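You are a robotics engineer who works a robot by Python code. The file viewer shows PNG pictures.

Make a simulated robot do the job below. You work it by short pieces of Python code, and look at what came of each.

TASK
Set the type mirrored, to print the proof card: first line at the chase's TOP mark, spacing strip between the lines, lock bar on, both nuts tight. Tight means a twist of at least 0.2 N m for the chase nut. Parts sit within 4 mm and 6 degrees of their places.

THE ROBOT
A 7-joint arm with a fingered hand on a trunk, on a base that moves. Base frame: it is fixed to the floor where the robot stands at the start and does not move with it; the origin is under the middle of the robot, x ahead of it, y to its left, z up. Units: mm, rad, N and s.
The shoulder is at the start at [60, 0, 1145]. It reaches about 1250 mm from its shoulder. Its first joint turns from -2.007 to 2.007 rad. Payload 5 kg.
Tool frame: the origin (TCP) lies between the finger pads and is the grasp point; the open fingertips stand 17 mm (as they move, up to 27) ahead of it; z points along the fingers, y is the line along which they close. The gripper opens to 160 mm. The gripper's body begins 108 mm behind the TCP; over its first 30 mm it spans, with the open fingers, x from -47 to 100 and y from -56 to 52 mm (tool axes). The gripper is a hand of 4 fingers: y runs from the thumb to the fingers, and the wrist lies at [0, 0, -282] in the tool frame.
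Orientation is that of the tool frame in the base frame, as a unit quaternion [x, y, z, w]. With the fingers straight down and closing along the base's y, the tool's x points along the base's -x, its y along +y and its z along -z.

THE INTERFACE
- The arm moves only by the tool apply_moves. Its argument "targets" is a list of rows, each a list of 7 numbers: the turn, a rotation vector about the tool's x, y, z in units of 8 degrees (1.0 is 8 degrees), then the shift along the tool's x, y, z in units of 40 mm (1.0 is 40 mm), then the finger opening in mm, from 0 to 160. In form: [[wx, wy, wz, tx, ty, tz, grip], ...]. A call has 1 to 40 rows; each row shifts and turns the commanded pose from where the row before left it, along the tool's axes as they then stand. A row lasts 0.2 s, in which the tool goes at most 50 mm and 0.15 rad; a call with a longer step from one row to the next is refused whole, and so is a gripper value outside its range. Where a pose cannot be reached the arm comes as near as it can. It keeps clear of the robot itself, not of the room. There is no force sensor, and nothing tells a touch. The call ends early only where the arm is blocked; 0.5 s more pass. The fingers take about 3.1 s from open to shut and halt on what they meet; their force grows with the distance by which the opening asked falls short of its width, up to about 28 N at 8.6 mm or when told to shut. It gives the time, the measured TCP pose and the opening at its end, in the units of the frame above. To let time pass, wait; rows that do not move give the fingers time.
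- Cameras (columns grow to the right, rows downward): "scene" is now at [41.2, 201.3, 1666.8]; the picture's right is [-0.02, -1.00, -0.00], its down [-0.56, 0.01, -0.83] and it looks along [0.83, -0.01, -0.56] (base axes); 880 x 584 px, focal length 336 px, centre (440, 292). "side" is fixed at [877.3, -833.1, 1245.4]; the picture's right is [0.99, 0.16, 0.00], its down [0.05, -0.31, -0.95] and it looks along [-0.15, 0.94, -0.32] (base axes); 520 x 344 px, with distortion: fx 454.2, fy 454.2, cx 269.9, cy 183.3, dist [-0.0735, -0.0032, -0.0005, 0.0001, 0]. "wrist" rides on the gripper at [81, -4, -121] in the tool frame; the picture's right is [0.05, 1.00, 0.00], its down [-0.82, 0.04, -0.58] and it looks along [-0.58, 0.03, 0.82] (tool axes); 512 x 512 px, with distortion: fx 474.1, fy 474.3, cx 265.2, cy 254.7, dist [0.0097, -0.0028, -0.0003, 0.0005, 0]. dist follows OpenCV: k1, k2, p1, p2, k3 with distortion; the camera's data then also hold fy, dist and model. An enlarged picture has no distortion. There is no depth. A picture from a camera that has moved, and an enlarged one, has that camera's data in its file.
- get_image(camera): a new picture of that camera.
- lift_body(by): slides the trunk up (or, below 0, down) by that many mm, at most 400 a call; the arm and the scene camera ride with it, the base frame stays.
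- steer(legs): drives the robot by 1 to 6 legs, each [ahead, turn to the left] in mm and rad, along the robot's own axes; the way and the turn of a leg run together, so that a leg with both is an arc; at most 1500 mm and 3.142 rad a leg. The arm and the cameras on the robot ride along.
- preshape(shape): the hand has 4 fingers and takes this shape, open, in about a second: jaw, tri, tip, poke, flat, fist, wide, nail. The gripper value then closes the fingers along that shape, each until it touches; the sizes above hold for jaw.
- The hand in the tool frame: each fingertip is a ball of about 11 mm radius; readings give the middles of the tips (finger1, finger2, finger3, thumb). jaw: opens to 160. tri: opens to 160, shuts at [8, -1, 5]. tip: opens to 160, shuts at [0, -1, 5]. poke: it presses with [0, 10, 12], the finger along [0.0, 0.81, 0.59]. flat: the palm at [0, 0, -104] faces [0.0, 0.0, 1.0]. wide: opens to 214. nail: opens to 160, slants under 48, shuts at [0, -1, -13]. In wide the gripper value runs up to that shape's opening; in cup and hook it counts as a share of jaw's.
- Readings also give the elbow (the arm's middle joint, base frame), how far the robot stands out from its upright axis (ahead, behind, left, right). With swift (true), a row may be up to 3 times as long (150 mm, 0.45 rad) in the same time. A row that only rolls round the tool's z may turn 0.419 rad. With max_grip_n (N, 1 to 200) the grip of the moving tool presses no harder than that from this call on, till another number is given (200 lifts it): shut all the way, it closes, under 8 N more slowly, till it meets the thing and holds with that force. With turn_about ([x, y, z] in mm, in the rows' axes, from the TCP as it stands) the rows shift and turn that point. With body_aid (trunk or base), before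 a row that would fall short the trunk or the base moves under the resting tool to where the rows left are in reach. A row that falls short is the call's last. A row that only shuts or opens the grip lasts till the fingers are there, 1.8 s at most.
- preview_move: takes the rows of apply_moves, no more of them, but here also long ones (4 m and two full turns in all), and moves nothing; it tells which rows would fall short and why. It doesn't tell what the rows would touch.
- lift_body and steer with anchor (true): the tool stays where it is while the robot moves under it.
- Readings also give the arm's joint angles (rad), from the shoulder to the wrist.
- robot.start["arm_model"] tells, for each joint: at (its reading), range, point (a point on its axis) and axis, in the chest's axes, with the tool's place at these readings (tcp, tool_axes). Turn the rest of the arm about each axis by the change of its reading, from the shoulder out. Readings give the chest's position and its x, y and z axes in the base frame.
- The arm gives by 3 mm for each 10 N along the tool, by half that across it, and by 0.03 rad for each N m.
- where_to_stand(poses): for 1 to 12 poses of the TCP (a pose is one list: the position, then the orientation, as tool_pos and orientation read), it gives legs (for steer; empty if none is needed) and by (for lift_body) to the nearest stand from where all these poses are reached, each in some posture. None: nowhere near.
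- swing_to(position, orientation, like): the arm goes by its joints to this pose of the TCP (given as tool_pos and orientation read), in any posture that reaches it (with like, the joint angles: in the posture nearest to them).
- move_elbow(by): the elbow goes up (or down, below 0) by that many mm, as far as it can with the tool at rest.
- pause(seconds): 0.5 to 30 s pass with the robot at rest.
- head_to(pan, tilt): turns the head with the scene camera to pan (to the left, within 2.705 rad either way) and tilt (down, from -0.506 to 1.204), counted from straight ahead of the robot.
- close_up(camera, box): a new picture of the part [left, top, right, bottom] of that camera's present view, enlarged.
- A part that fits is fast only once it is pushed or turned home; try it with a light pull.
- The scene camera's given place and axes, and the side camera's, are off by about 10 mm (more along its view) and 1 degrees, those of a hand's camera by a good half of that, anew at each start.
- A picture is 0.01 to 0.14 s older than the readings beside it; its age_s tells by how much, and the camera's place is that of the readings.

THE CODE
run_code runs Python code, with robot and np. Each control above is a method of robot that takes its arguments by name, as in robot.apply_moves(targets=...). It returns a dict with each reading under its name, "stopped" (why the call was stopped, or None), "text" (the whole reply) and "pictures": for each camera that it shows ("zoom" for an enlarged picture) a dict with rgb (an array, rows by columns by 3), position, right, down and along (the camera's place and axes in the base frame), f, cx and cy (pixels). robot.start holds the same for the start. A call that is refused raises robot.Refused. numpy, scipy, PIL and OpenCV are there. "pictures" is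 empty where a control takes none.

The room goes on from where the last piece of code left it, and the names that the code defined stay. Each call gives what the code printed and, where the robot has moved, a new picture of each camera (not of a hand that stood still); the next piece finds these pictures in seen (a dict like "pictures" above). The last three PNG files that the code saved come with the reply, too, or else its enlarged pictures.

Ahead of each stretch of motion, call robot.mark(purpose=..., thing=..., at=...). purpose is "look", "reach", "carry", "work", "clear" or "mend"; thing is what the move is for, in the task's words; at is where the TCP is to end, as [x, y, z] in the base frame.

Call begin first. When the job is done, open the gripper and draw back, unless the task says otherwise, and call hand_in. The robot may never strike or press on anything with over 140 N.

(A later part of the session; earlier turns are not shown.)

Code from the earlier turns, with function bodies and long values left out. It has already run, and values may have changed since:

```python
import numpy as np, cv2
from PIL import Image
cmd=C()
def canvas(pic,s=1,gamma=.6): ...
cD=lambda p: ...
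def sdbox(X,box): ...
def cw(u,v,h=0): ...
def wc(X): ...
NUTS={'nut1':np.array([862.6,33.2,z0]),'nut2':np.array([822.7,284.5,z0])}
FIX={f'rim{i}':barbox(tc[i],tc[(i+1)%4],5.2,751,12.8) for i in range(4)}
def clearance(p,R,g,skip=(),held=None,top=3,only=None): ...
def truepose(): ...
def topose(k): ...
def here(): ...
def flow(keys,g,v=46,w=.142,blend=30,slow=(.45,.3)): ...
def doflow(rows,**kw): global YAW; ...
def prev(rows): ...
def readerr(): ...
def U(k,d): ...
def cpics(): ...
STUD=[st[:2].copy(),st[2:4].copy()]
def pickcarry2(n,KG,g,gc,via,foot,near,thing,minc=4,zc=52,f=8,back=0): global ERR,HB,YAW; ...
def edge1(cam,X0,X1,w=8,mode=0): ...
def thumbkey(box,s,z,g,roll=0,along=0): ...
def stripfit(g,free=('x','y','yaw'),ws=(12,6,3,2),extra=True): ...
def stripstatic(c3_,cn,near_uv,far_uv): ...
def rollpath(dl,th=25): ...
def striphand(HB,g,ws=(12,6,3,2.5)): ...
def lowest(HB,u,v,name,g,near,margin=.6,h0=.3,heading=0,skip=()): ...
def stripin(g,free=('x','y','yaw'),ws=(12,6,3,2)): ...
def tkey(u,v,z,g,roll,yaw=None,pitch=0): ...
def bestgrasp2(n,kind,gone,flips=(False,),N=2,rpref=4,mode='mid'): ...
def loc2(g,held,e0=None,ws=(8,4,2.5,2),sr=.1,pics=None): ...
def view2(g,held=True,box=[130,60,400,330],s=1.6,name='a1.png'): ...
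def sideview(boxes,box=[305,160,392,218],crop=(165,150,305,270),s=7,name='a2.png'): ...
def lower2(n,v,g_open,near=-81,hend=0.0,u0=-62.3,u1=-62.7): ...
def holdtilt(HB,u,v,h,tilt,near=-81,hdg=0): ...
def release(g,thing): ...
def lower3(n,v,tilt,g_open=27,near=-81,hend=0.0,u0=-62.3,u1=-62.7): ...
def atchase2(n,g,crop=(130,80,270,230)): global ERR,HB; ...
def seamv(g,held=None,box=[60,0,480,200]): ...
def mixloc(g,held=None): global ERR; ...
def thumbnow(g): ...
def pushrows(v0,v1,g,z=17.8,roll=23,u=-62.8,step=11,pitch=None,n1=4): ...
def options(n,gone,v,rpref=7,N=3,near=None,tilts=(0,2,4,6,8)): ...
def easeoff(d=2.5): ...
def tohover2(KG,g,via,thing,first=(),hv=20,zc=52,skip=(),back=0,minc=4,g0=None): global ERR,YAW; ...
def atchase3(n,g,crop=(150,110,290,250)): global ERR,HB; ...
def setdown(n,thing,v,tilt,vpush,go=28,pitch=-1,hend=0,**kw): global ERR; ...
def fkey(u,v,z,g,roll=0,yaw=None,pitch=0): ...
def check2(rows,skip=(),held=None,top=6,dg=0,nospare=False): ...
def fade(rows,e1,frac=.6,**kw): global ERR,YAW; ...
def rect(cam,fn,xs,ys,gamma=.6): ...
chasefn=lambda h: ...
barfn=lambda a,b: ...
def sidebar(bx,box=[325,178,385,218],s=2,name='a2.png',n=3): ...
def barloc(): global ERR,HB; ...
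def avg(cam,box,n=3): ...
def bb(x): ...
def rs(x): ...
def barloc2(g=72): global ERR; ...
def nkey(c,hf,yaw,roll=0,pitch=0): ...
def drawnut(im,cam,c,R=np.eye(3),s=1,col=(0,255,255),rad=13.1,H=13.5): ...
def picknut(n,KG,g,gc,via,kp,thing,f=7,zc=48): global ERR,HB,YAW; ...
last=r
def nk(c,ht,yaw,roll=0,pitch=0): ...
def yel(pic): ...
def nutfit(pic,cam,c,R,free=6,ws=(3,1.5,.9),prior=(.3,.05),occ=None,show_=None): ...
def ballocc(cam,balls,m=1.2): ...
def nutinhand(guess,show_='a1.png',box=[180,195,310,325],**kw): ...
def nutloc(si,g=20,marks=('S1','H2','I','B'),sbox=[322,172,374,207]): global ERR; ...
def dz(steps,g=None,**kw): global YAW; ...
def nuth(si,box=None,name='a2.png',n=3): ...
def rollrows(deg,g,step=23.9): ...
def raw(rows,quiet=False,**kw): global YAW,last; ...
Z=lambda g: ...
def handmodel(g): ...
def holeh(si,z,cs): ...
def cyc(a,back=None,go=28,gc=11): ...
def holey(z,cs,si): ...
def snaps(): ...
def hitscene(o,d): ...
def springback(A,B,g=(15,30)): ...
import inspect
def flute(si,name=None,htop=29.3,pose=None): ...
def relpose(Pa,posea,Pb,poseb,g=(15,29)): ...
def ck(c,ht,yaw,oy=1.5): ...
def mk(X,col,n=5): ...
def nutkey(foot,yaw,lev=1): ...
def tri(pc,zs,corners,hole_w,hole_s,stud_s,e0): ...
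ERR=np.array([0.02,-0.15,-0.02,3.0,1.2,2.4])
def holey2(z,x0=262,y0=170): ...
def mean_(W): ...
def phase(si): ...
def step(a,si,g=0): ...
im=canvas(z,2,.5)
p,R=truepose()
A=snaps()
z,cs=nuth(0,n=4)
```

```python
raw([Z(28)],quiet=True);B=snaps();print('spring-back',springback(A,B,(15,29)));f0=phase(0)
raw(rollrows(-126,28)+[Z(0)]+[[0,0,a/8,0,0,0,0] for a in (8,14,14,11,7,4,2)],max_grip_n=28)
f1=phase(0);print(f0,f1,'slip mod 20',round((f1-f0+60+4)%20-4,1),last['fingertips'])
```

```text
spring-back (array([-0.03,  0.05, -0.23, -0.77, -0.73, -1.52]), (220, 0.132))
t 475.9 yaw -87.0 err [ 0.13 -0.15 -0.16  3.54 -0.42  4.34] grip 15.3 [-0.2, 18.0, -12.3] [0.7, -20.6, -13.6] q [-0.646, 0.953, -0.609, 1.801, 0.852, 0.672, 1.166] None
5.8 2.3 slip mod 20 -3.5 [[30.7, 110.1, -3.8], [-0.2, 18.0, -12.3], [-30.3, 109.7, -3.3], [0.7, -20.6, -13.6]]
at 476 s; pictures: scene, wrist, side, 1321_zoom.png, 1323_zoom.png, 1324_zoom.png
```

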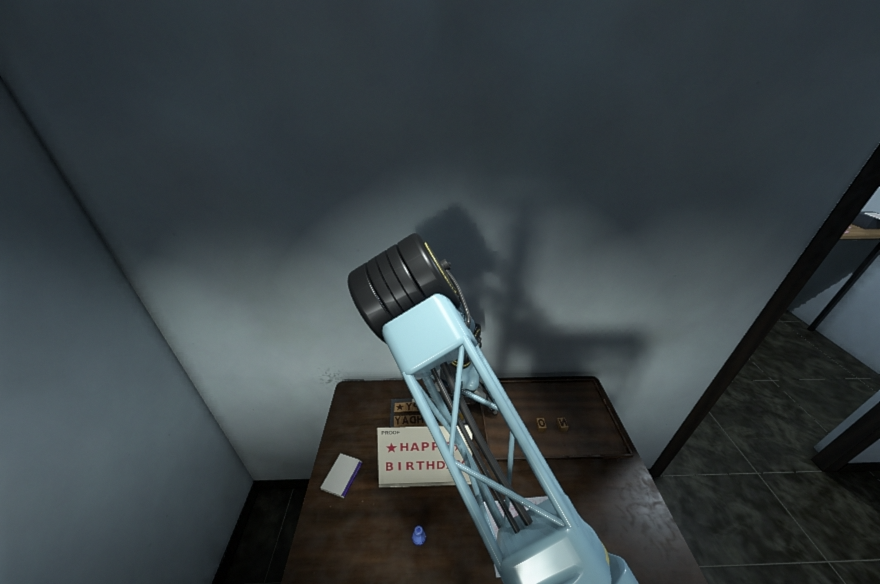

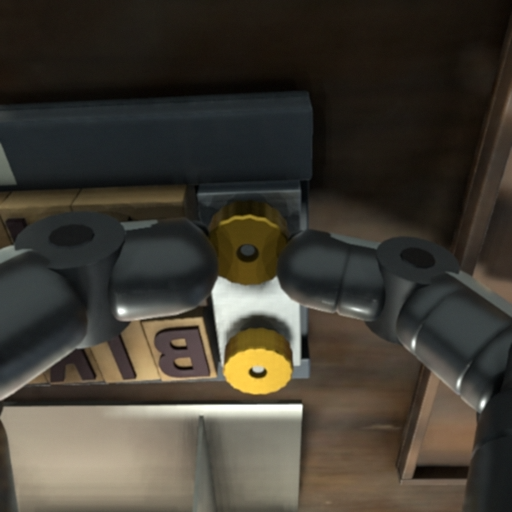

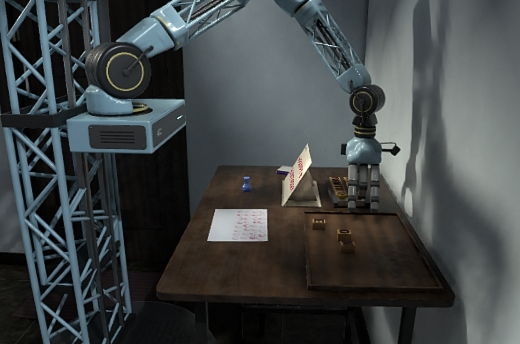

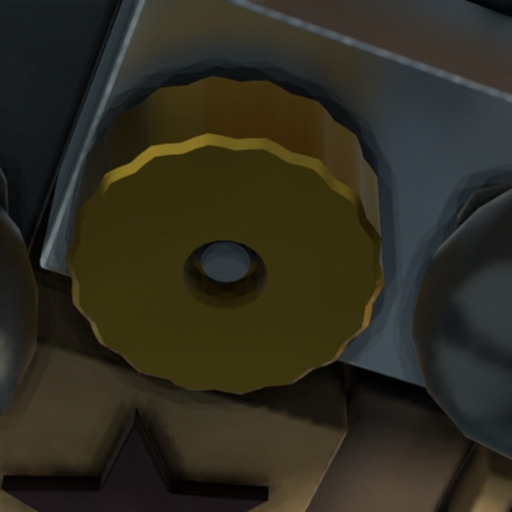

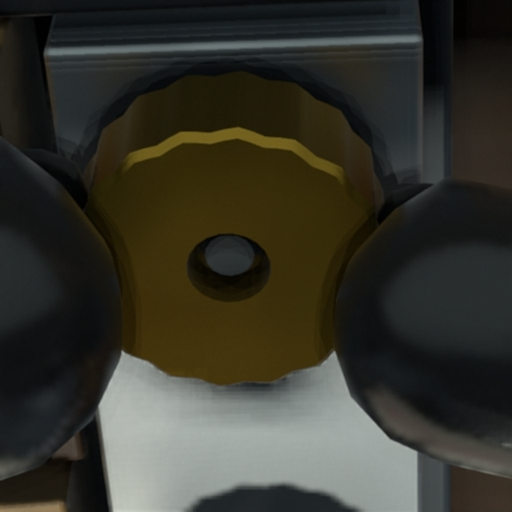

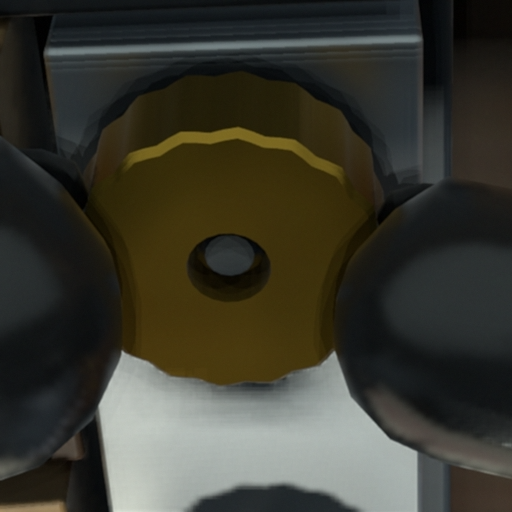

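```python
def step2(a,si,g=0,w=(.2,.32,.26,.15,.07)):
    f0=phase(si);raw([[0,0,a*x/8,0,0,0,g] for x in w]);f1=phase(si)
    slip=(f1-f0+a+4)%20-4;print(f0,f1,'slip mod 20',round(slip,1),last['fingertips']);return slip
step2(30,0);A=snaps();print(flute(0,'a1.png'))
```

```text
t 477.4 yaw -117.0 err [ 0.21  0.16  0.27  3.14 -0.82  4.54] grip 14.0 [-0.2, 18.0, -12.3] [0.7, -20.6, -13.6] q [-0.707, 0.991, -0.7, 1.801, 0.953, 0.73, 1.614] None
2.3 12.8 slip mod 20 0.5 [[29.3, 97.8, 2.1], [-0.2, 18.0, -12.3], [-29.6, 99.6, 2.8], [0.7, -20.6, -13.6]]
([np.float64(12.8), np.float64(5.7), np.float64(13.9), np.float64(5.8)], array([0.74, 0.12]))
at 477 s; pictures: scene, wrist, side, a1.png
```

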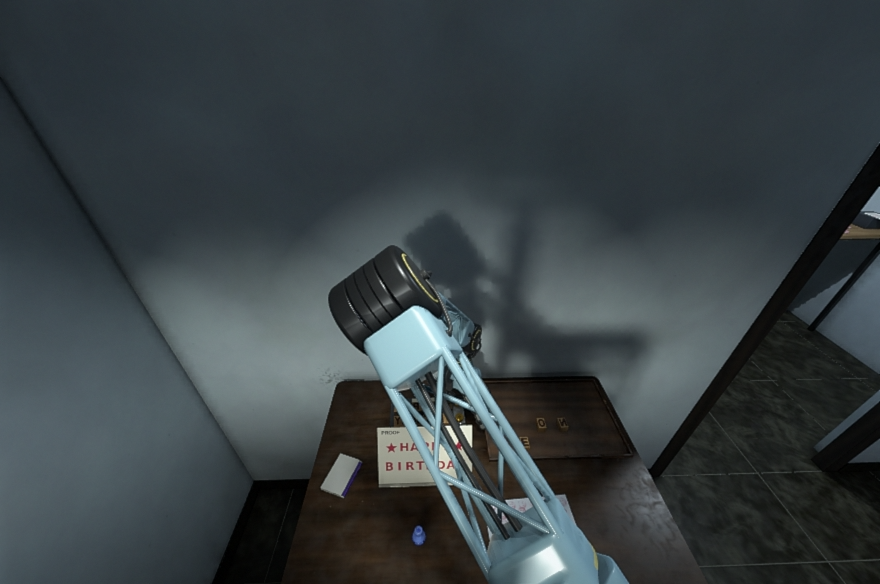

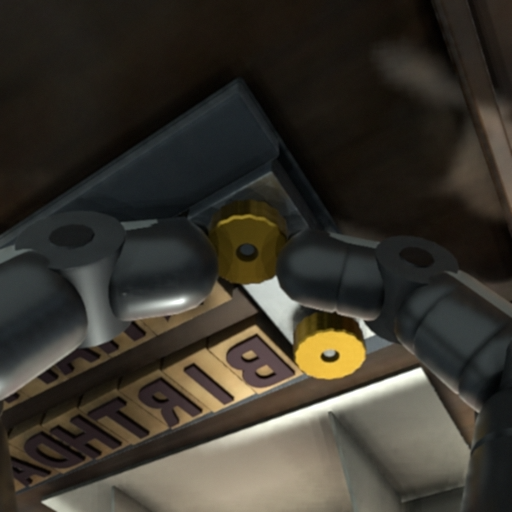

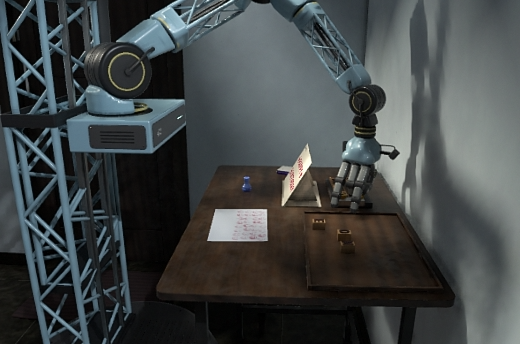

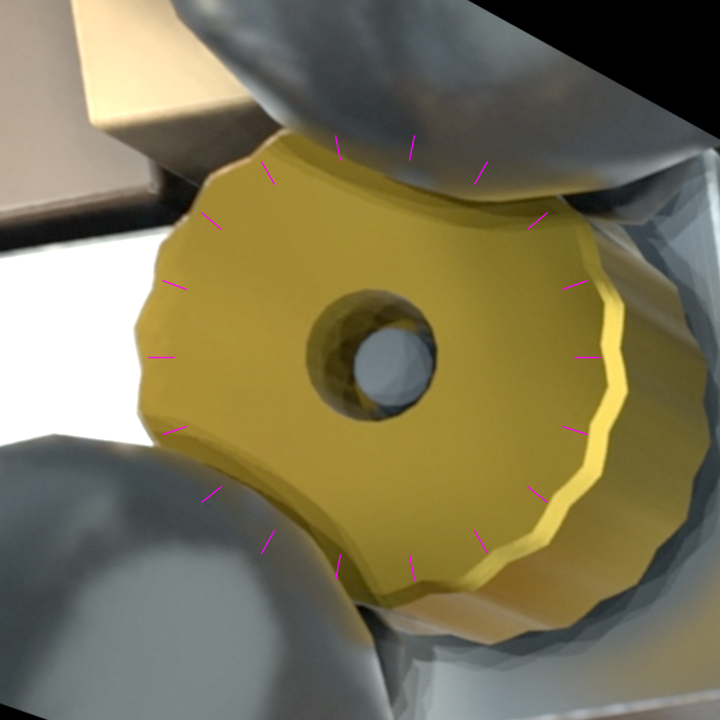

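```python
step2(30,0);A=snaps();print(flute(0,'a1.png'))
z,cs=nuth(0,n=4);print(holey2(z))
```

```text
t 478.7 yaw -147.0 err [ 0.22 -0.26  0.26  2.04 -0.32  4.44] grip 13.9 [-0.2, 18.0, -12.3] [0.7, -20.6, -13.6] q [-0.77, 1.037, -0.792, 1.808, 1.054, 0.787, 2.073] None
12.8 3.3 slip mod 20 0.5 [[29.5, 95.7, 4.3], [-0.2, 18.0, -12.3], [-30.4, 95.8, 4.6], [0.7, -20.6, -13.6]]
([np.float64(3.4), np.float64(6.6), np.float64(3.4), np.float64(4.5)], array([ 1.07, -0.61]))
(np.float64(520.6), np.float64(357.8))
at 479 s; pictures: scene, wrist, side, a1.png, a2.png
```

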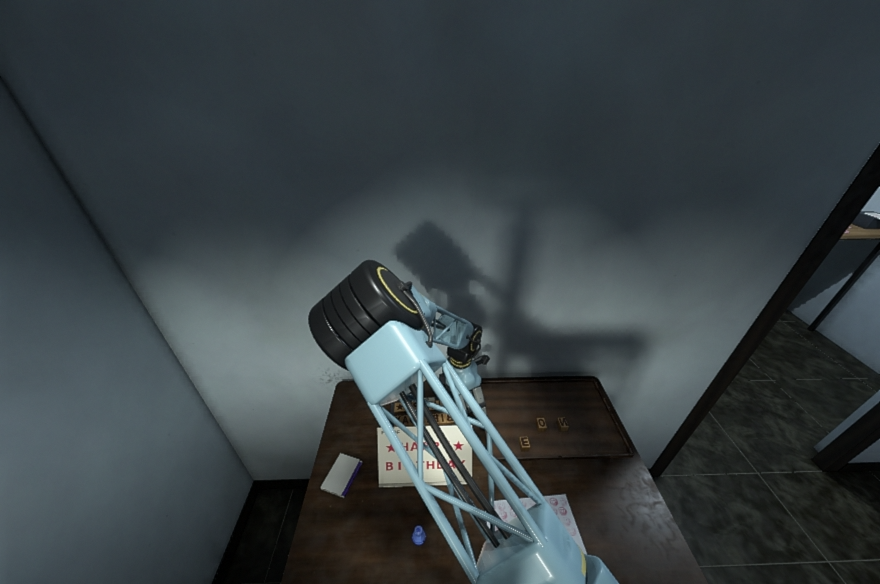

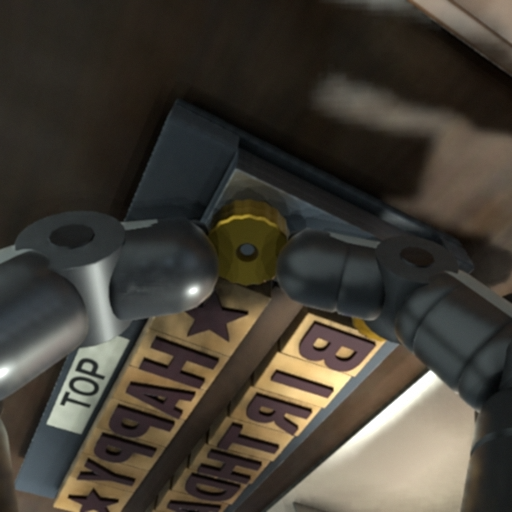

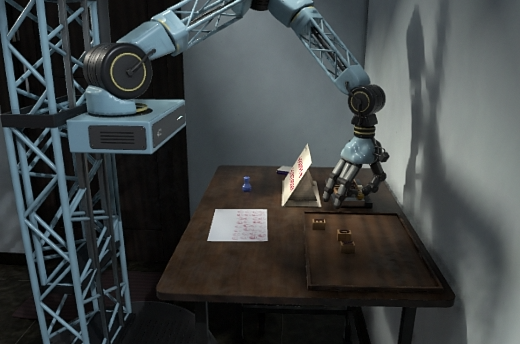

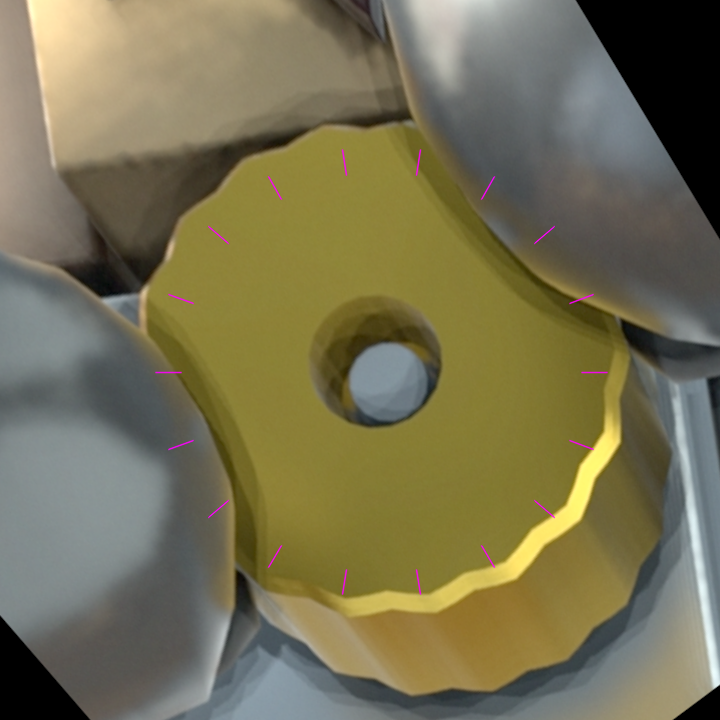

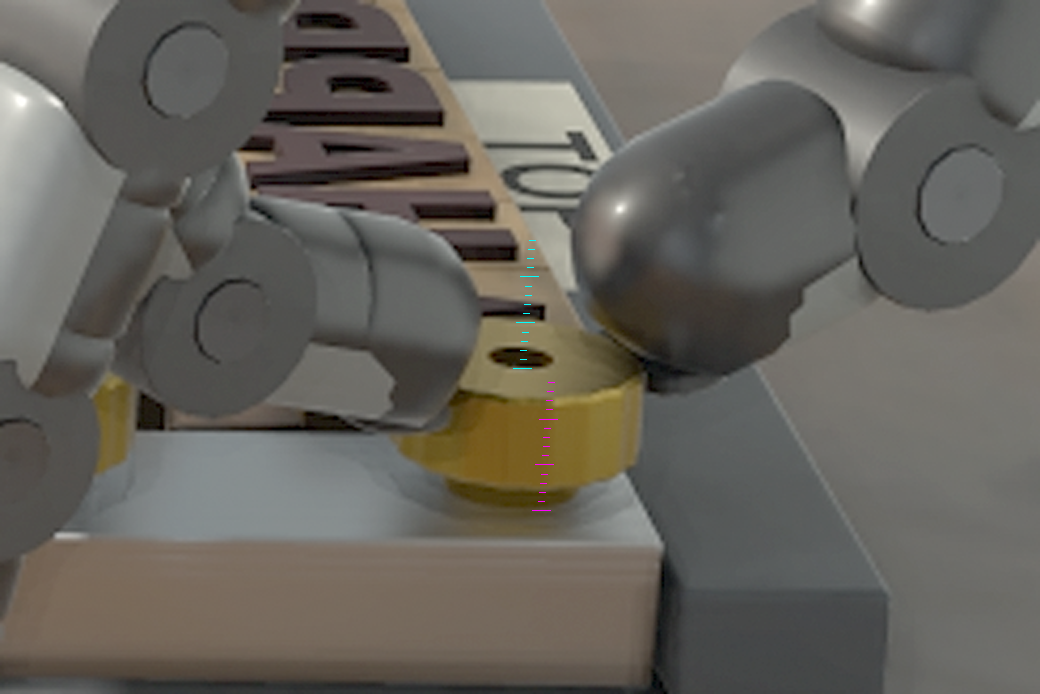

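```python
raw([Z(28)]);B=snaps();x,q=springback(A,B,(14,29));print('spring-back',x,q,'N m',round(-np.radians(x[2])/.03,2));print(flute(0))
```

```text
t 480.2 yaw -147.0 err [ 0.22 -0.26 -0.25  2.64  0.28  3.34] grip 28.9 [-0.6, 24.6, -12.1] [-0.2, -26.9, -15.0] q [-0.771, 1.038, -0.792, 1.806, 1.056, 0.789, 2.08] None
spring-back [-0.02  0.05 -0.59 -0.01  1.22 -1.15] (257, 0.188) N m 0.34
([np.float64(4.4), np.float64(6.7), np.float64(4.5), np.float64(5.2)], array([ 0.61, -1.12]))
at 480 s; pictures: scene, wrist, side, 1392_zoom.png, 1393_zoom.png, 1394_zoom.png
```

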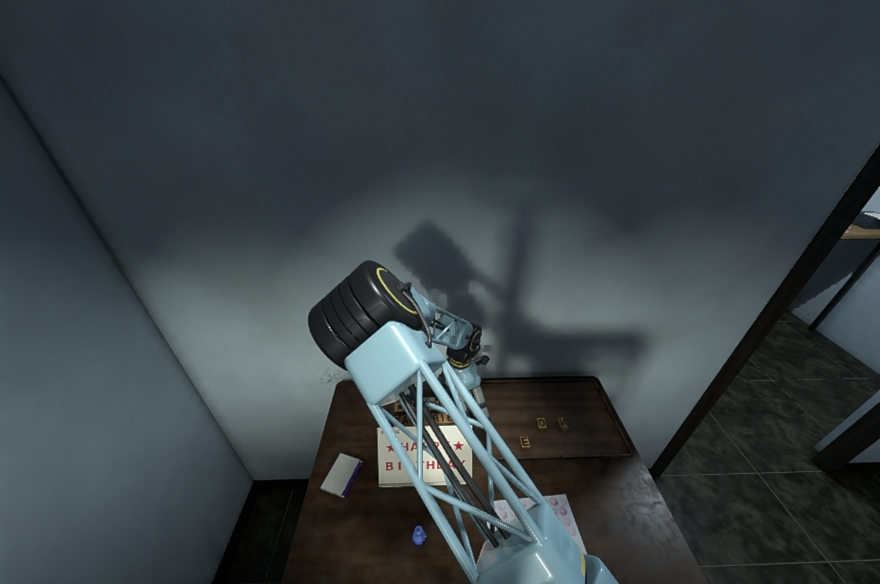

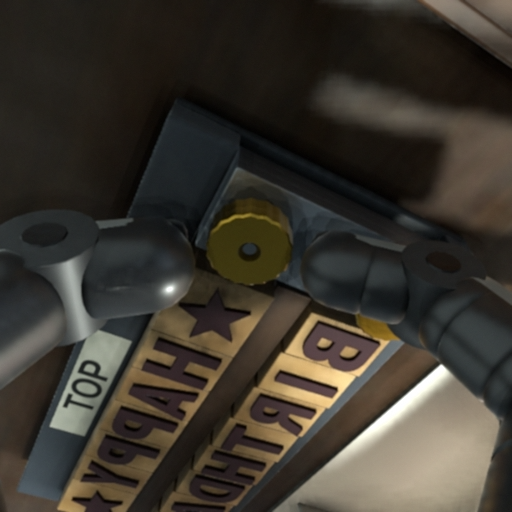

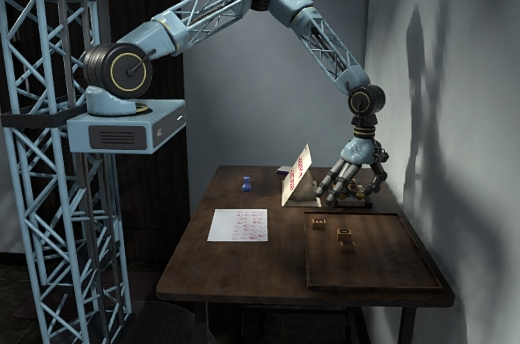

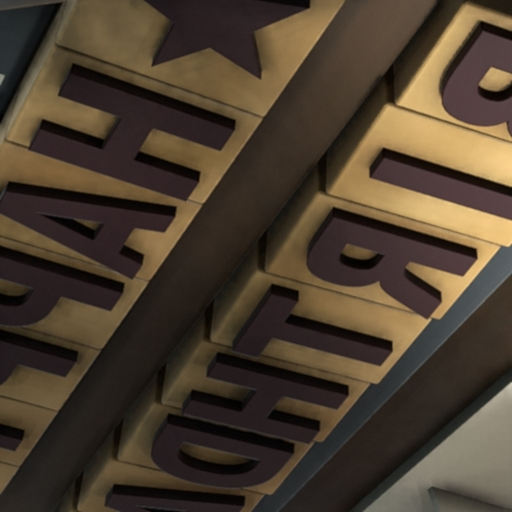

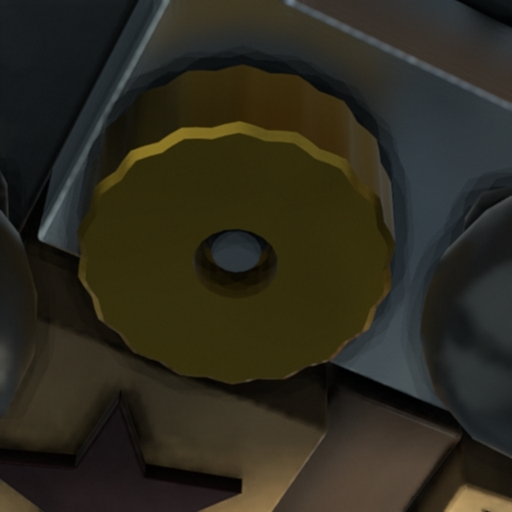

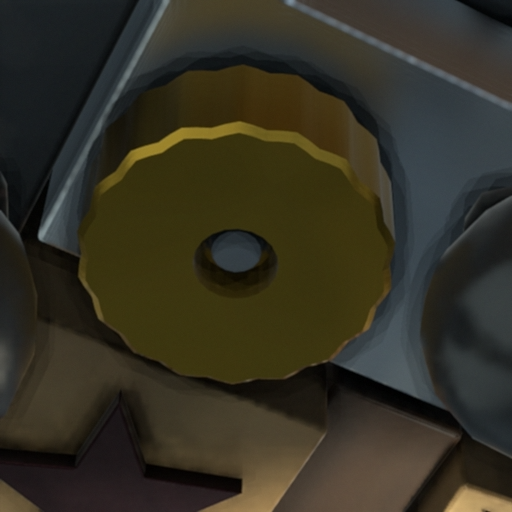

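```python
f0=phase(0)
raw(rollrows(-117,28)+[Z(0)]*3+[[0,0,a/8,0,0,0,0] for a in (5,10,12,11,7,3.5,1.5)],max_grip_n=28)
f1=phase(0);print(f0,f1,'slip mod 20',round((f1-f0+50+5)%20-5,1),last['fingertips']);print(flute(0,'a1.png'))
```

```text
t 485.1 yaw -80.0 err [ 0.15 -0.37  0.19  4.34  0.38  4.44] grip 15.6 [-0.3, 19.2, -12.1] [0.1, -21.6, -13.7] q [-0.625, 0.935, -0.576, 1.805, 0.812, 0.649, 1.065] None
4.4 3.9 slip mod 20 9.5 [[29.9, 107.1, -1.1], [-0.3, 19.2, -12.1], [-30.2, 105.9, -1.3], [0.1, -21.6, -13.7]]
([np.float64(4.0), np.float64(4.3), np.float64(7.9), np.float64(1.7)], array([0.1 , 0.52]))
at 485 s; pictures: scene, wrist, side, a1.png
```

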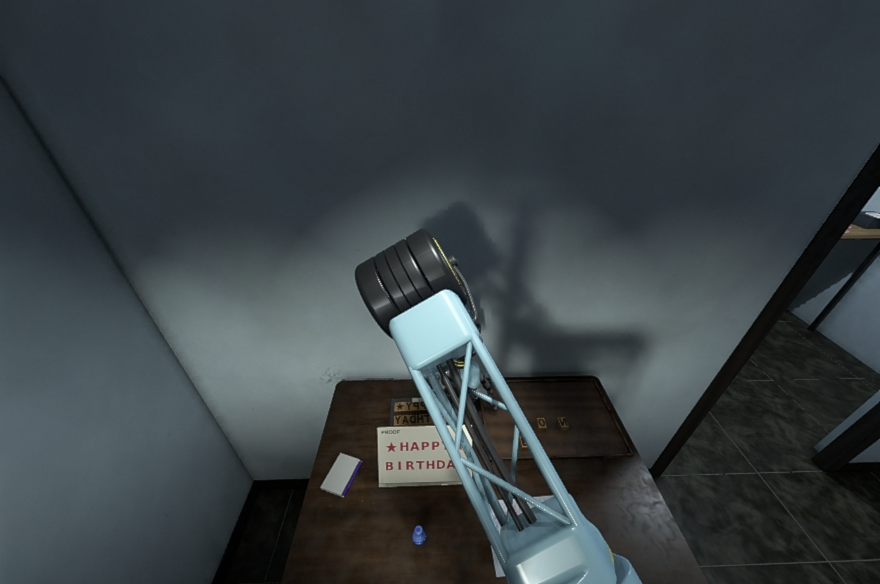

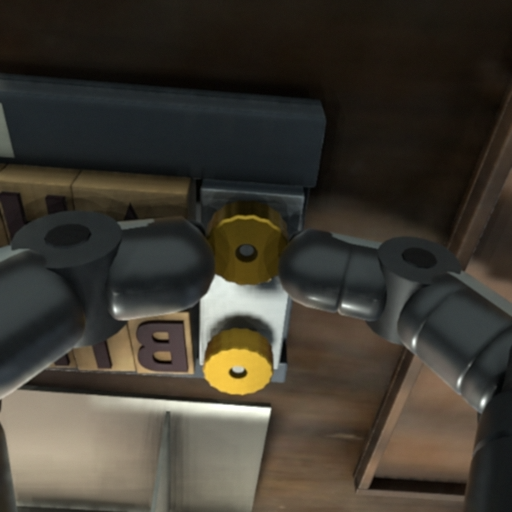

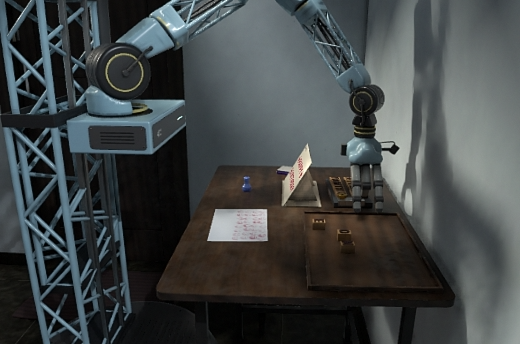

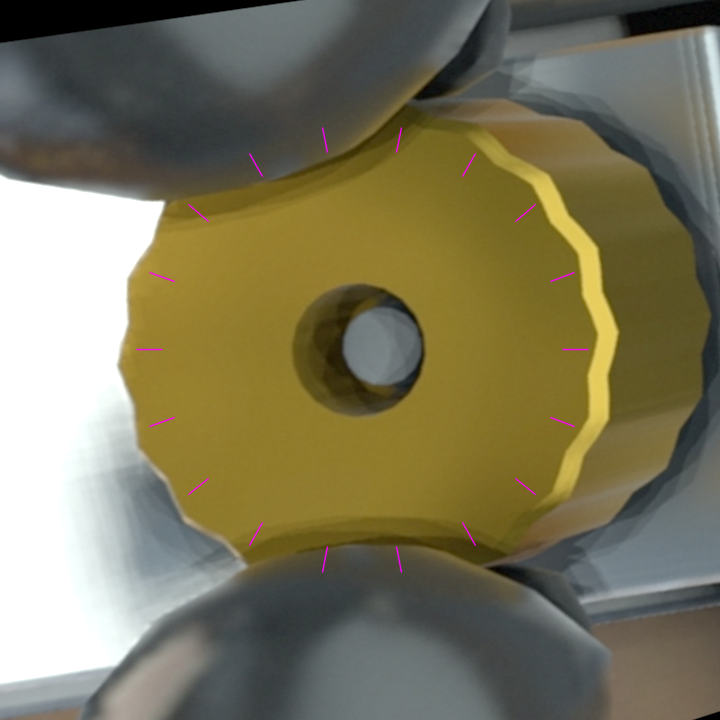

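```python
f0=phase(0)
raw([Z(0)]*6+[[0,0,a/8,0,0,0,0] for a in (4,8,8,6,3,1)])
f1=phase(0);print(f0,f1,'slip mod 20',round((f1-f0+30+5)%20-5,1),last['fingertips']);A=snaps();print(flute(0,'a1.png'))
```

```text
t 487.8 yaw -110.0 err [-0.05  0.1   0.75  2.44 -0.52  4.14] grip 14.0 [0.0, 17.4, -11.7] [0.0, -21.2, -13.8] q [-0.703, 0.986, -0.691, 1.803, 0.939, 0.724, 1.494] None
3.9 15.8 slip mod 20 1.9 [[29.8, 94.9, 4.2], [0.0, 17.4, -11.7], [-29.8, 94.7, 4.4], [0.0, -21.2, -13.8]]
([np.float64(15.8), np.float64(4.9), np.float64(5.8), np.float64(4.2)], array([1.13, 0.28]))
at 488 s; pictures: scene, wrist, side, a1.png
```

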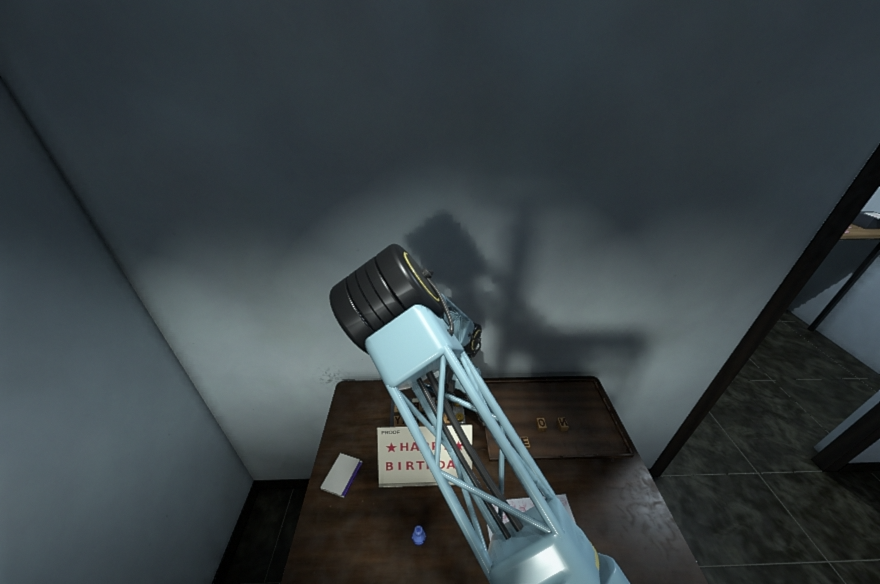

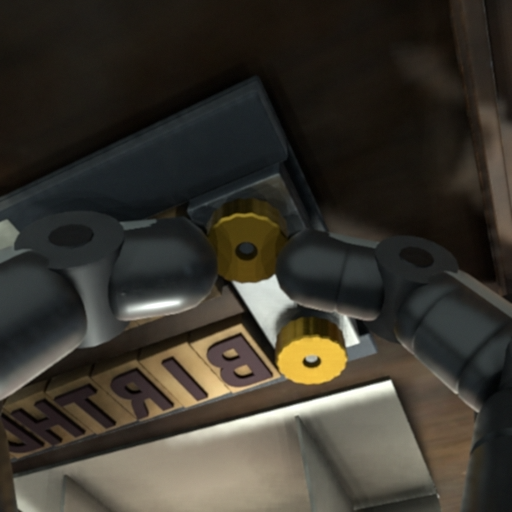

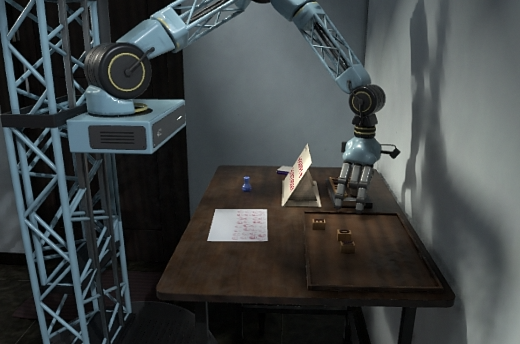

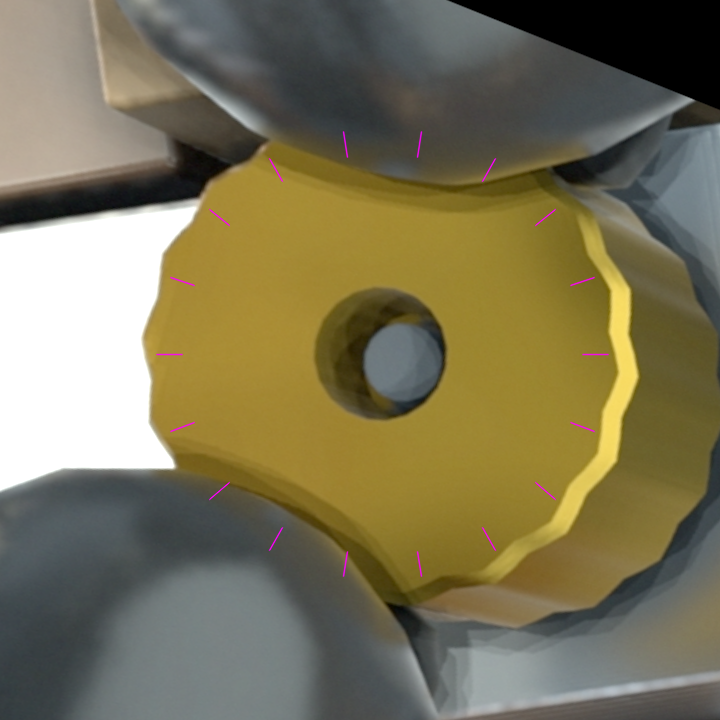

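```python
step2(13,0,w=(.25,.35,.28,.12));A=snaps()
raw([Z(28)]);B=snaps();x,q=springback(A,B,(14,29));print('spring-back',x,q,'N m',round(-np.radians(x[2])/.03,2));print(flute(0))
z=avg('side',[305,160,392,218],3);Image.fromarray(canvas(z,2,.55)).save('a2.png')
```

```text
t 488.9 yaw -123.0 err [ 0.12  0.18  0.57  2.14 -0.22  4.34] grip 13.5 [-0.1, 18.9, -10.8] [0.0, -21.2, -13.8] q [-0.73, 1.005, -0.73, 1.803, 0.977, 0.75, 1.7] None
15.8 8.6 slip mod 20 5.8 [[29.8, 94.9, 4.2], [-0.1, 18.9, -10.8], [-29.8, 94.7, 4.4], [0.0, -21.2, -13.8]]
t 490.4 yaw -123.0 err [ 0.12  0.18 -0.12  3.04  0.78  3.14] grip 28.9 [-0.5, 25.2, -11.9] [0.6, -26.5, -13.8] q [-0.73, 1.007, -0.73, 1.801, 0.983, 0.749, 1.709] None
spring-back [ 0.03 -0.02 -0.67  0.04  0.58 -1.55] (188, 0.238) N m 0.39
([np.float64(10.2), np.float64(4.7), np.float64(19.5), np.float64(0.8)], array([ 0.57, -0.29]))
at 490 s; pictures: scene, wrist, side, a2.png
```

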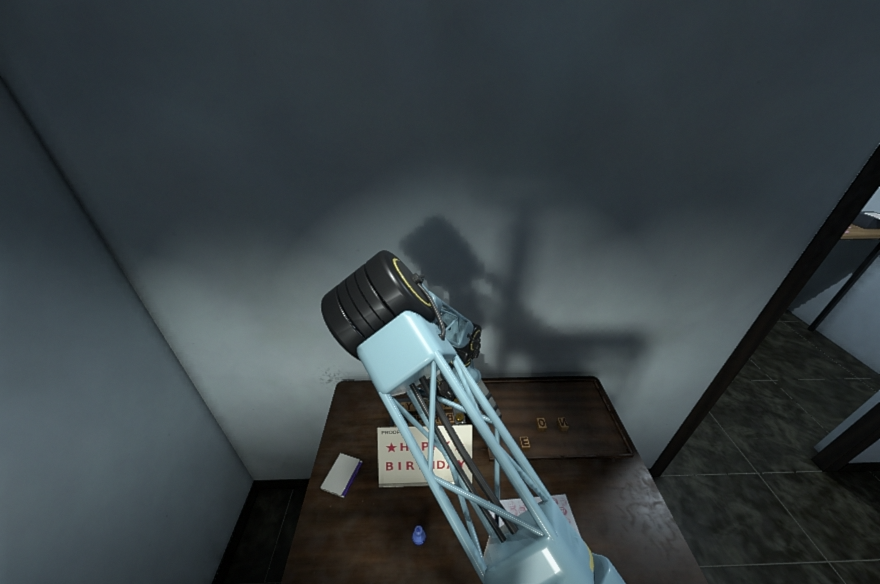

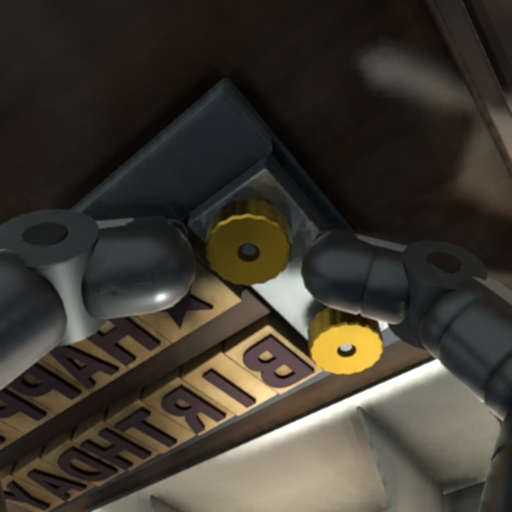

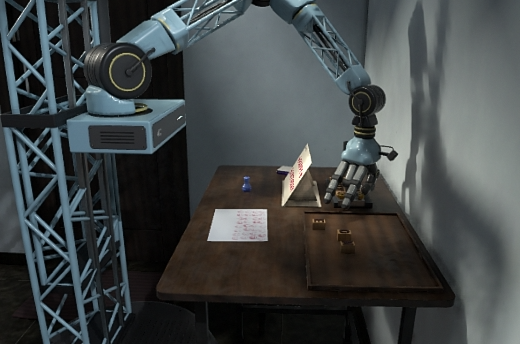

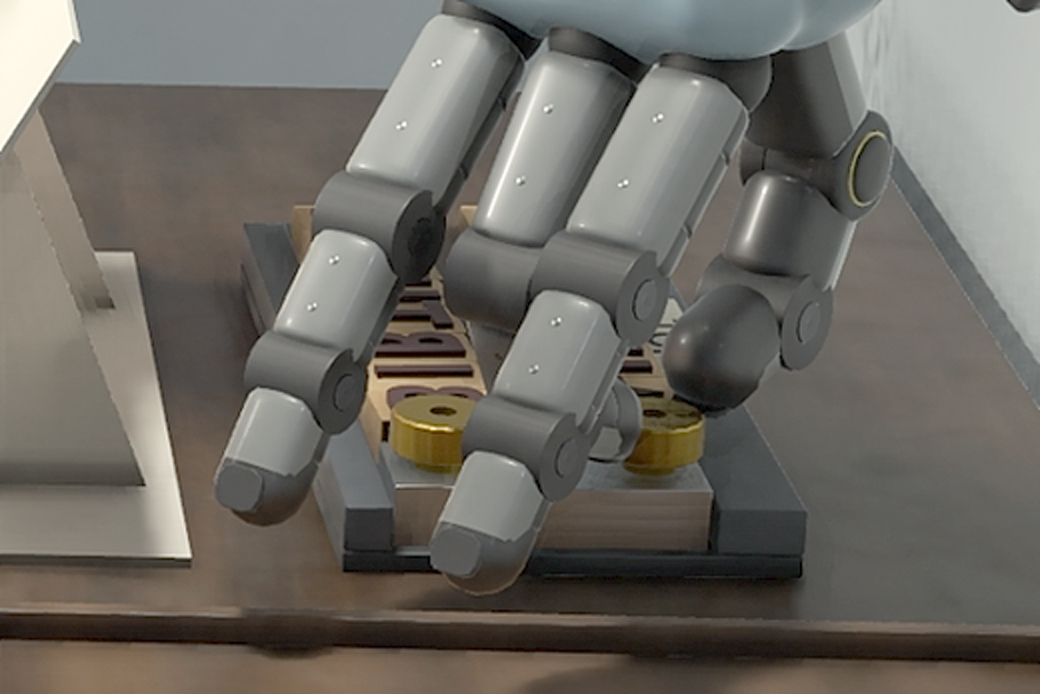

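```python
NUTS['nut2']=cw(*STUD[0],15.8)
h=here();print(h,cmd.p)
k=np.r_[np.array([893.28,429.73,777.1])+ERR[3:],-66,0,0];print(wc(k[:3]))
rows=flow([U(h,17),U(k,17),k],28,v=30,blend=9)
c_=check2(rows,top=8);print(c_)
for yaw in (-66,-80,-96,-110):
    p,R=topose(np.r_[k[:3],yaw,0,0]);print(yaw,clearance(p,R,15,['tray','stud2','nut1'],top=3))
```

```text
[ 947.66  439.32  779.36 -123.      0.      0.  ] [944.66 438.12 776.96]
[ -65.58 -194.62   23.94]
([(2.0, 'spare', 'rim2', 10), (2.4, 'finger', 'nut1', 10), (3.0, 'thumb', 'B', 10), (4.9, 'finger', 'nut2', 1), (6.7, 'thumb', 'I', 10), (9.4, 'thumb', 'S1', 1), (9.5, 'finger', 'bar', 10), (11.3, 'thumb', 'nut2', 2)], 10)
-66 [(2.0, 'spare', 'rim2'), (3.1, 'thumb', 'B'), (8.6, 'thumb', 'I')]
-80 [(3.1, 'thumb', 'B'), (8.4, 'thumb', 'I'), (8.5, 'spare', 'rim2')]
-96 [(3.1, 'thumb', 'B'), (3.5, 'spare', 'rim2'), (9.0, 'thumb', 'I')]
-110 [(1.6, 'spare', 'rim2'), (3.2, 'thumb', 'B'), (9.5, 'finger', 'bar')]
at 490 s; pictures: none, as the robot has not moved
```

```python
robot.mark(purpose='reach',thing='chase nut',at=[float(x) for x in k[:3].round()])
doflow(rows);print(flute(1));f0=phase(1)
robot.mark(purpose='work',thing='chase nut',at=[float(x) for x in k[:3].round()])
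raw([Z(0)]*13+[[0,0,a/8,0,0,0,0] for a in (4,8,8,6,3,1)],max_grip_n=28)
f1=phase(1);print(f0,f1,'slip mod 20',round((f1-f0+30+5)%20-5,1),last['fingertips']);A=snaps();print(flute(1,'a1.png'))
```

```text
t 493.0 pos [897.2, 431.7, 778.9] dp [3.92 1.97 1.8 ] dr [-0.12 -0.06 -0.25] grip 29.0 q [-0.614, 0.864, -0.508, 1.944, 0.792, 0.545, 0.82] stopped None
([np.float64(0.3), np.float64(6.1), np.float64(0.3), np.float64(4.5)], array([ 0.57, -0.03]))
t 497.8 yaw -96.0 err [ 0.02 -0.15  0.48  3.82 -1.03  3.7 ] grip 14.1 [0.1, 18.3, -12.2] [0.1, -21.6, -14.5] q [-0.695, 0.902, -0.62, 1.944, 0.923, 0.607, 1.229] None
0.3 12.7 slip mod 20 2.4 [[30.3, 94.8, 5.0], [0.1, 18.3, -12.2], [-30.2, 95.0, 4.8], [0.1, -21.6, -14.5]]
([np.float64(12.7), np.float64(5.7), np.float64(13.1), np.float64(6.6)], array([0.64, 1.2 ]))
at 498 s; pictures: scene, wrist, side, a1.png
```

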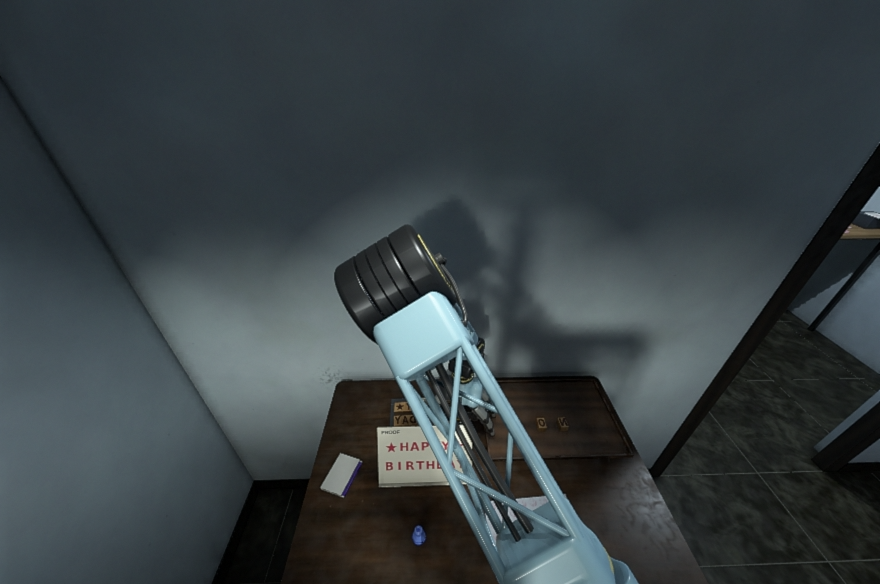

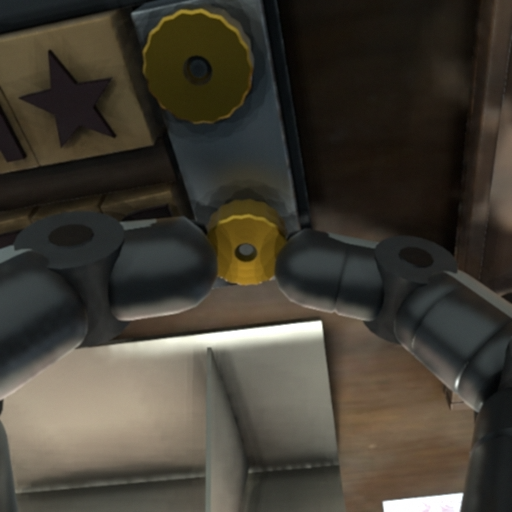

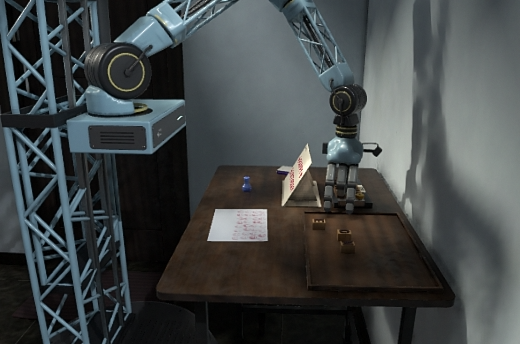

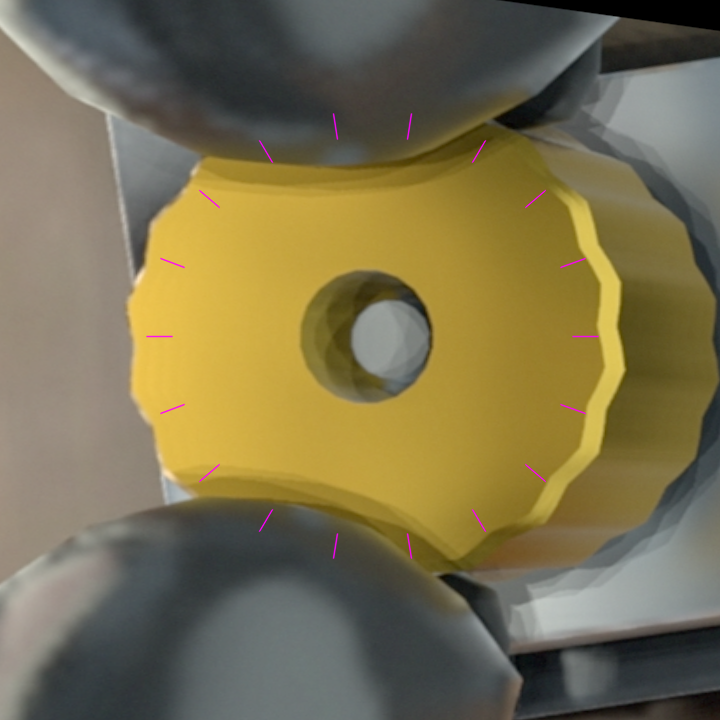

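```python
robot.mark(purpose='clear',thing='chase nut',at=[880,330,900])
raw([Z(28)]);B=snaps();x,q=springback(A,B,(14,29));print('spring-back',x,q,'N m',round(-np.radians(x[2])/.03,2));print(flute(1))
h=here()
for end in ([905,330,930,-75,0,0],[890,290,940,-70,0,0],[860,200,960,-70,0,0]):
    rows=flow([U(h,45),end],lambda f:28+40*max(0,f-.25)/.75,blend=30)
    print(end,check2(rows,top=4),prev(rows))
```

```text
t 499.3 yaw -96.0 err [-0.1  -0.26  0.02  2.52  0.57  2.6 ] grip 29.0 [0.1, 25.2, -11.9] [0.0, -26.4, -14.3] q [-0.696, 0.906, -0.62, 1.944, 0.927, 0.607, 1.237] None
Traceback (most recent call last):
  File "code221", line 2, in <module>
    raw([Z(28)]);B=snaps();x,q=springback(A,B,(14,29));print('spring-back',x,q,'N m',round(-np.radians(x[2])/.03,2));print(flute(1))
                               ~~~~~~~~~~^^^^^^^^^^^^^
  File "code174", line 20, in springback
    cam=wcam(a,p,R);d=np.array([ray(cam,*u)[1] for u in pts]);X=hitscene(cam['position'],d)
                                                                ~~~~~~~~^^^^^^^^^^^^^^^^^^^
  File "code174", line 4, in hitscene
    t=(750.3-o[2])/d[:,2];B=[PARTS[m] for m in PARTS]+list(FIX.values())+list(chaseboxes().values())
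                   ~^^^^^
IndexError: too many indices for array: array is 1-dimensional, but 2 were indexed
at 499 s; pictures: scene, wrist, side, 1508_zoom.png, 1509_zoom.png, 1510_zoom.png
```

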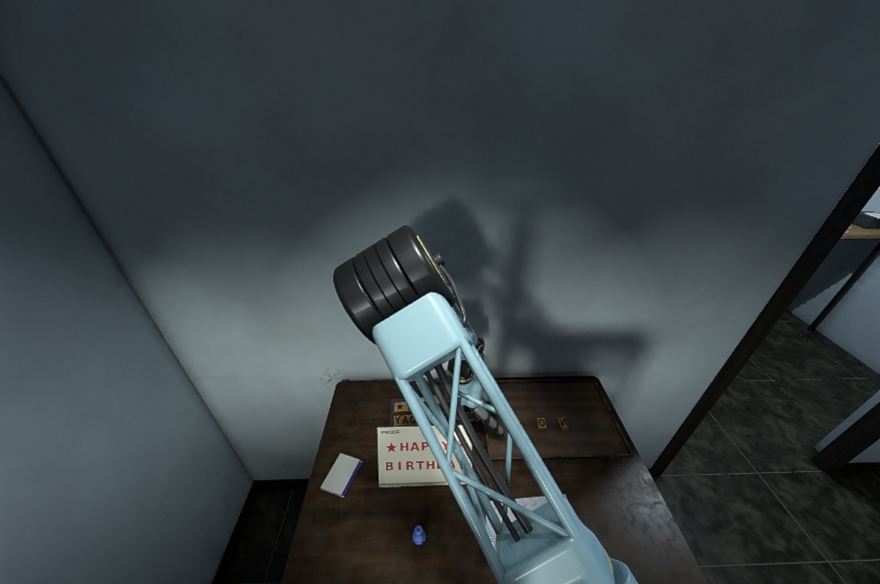

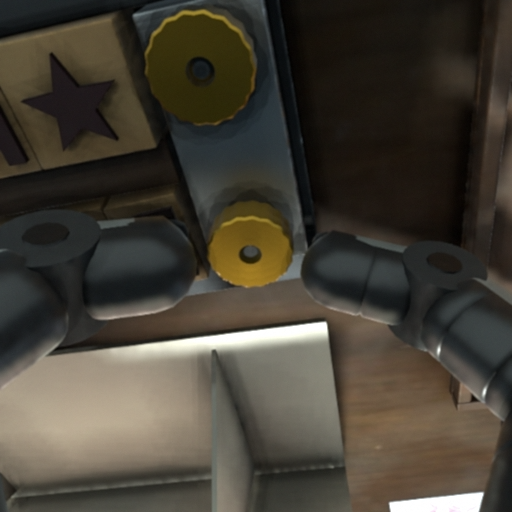

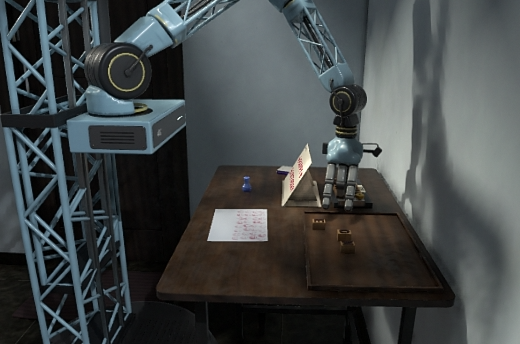

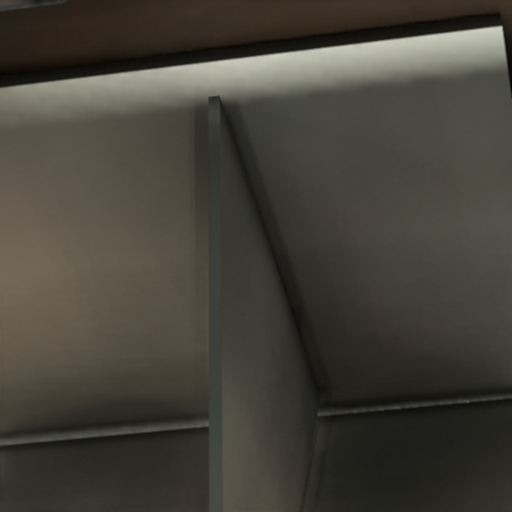

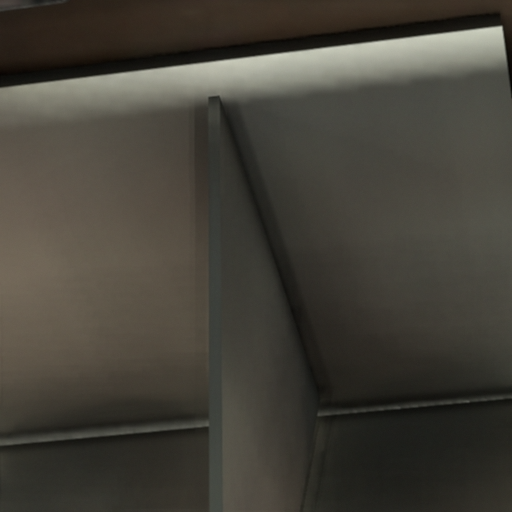

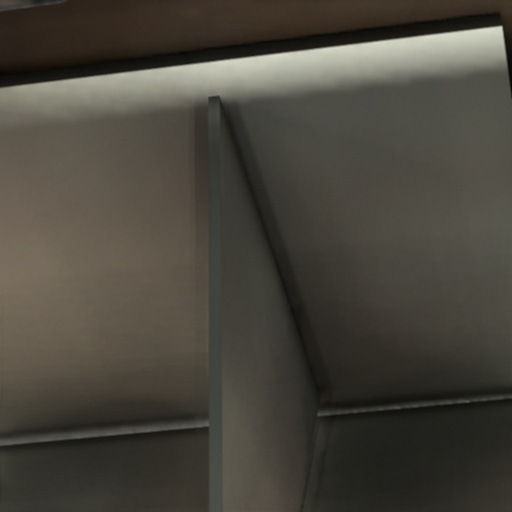

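```python
exec(inspect.getsource(springback).replace("        cam=wcam(a,p,R);","        if len(pts)==0: continue\n        cam=wcam(a,p,R);").replace('maxLevel=2','maxLevel=3'))
x,q=springback(A,B,(14,29));print('spring-back',x,q,'N m',round(-np.radians(x[2])/.03,2));print(flute(1))
h=here()
for end in ([905,330,930,-85,0,0],[890,290,940,-80,0,0],[860,220,960,-80,0,0]):
    rows=flow([U(h,45),end],lambda f:28+18*max(0,f-.25)/.75,blend=30)
    print(end,check2(rows,top=4),prev(rows))
Image.fromarray(canvas(A[0],1,.6)).save('a1.png')
```

```text
spring-back [-0.04  0.02 -0.61 -0.03  1.29 -1.17] (144, 0.298) N m 0.35
([np.float64(14.2), np.float64(4.0), np.float64(13.8), np.float64(7.4)], array([-0.21, -0.03]))
[905, 330, 930, -85, 0, 0] ([(6.9, 'finger', 'nut1', 1), (12.9, 'spare', 'rim2', 1), (13.3, 'thumb', 'B', 1), (15.5, 'finger', 'stud2', 1)], 6) every row is in reach
[890, 290, 940, -80, 0, 0] ([(6.6, 'finger', 'nut1', 1), (12.4, 'spare', 'rim2', 1), (12.8, 'thumb', 'B', 1), (15.3, 'finger', 'stud2', 1)], 7) every row is in reach
[860, 220, 960, -80, 0, 0] ([(6.2, 'finger', 'nut1', 1), (11.9, 'spare', 'rim2', 1), (12.3, 'thumb', 'B', 1), (15.2, 'finger', 'stud2', 1)], 9) every row is in reach
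at 499 s; pictures: scene, wrist, side, a1.png
```

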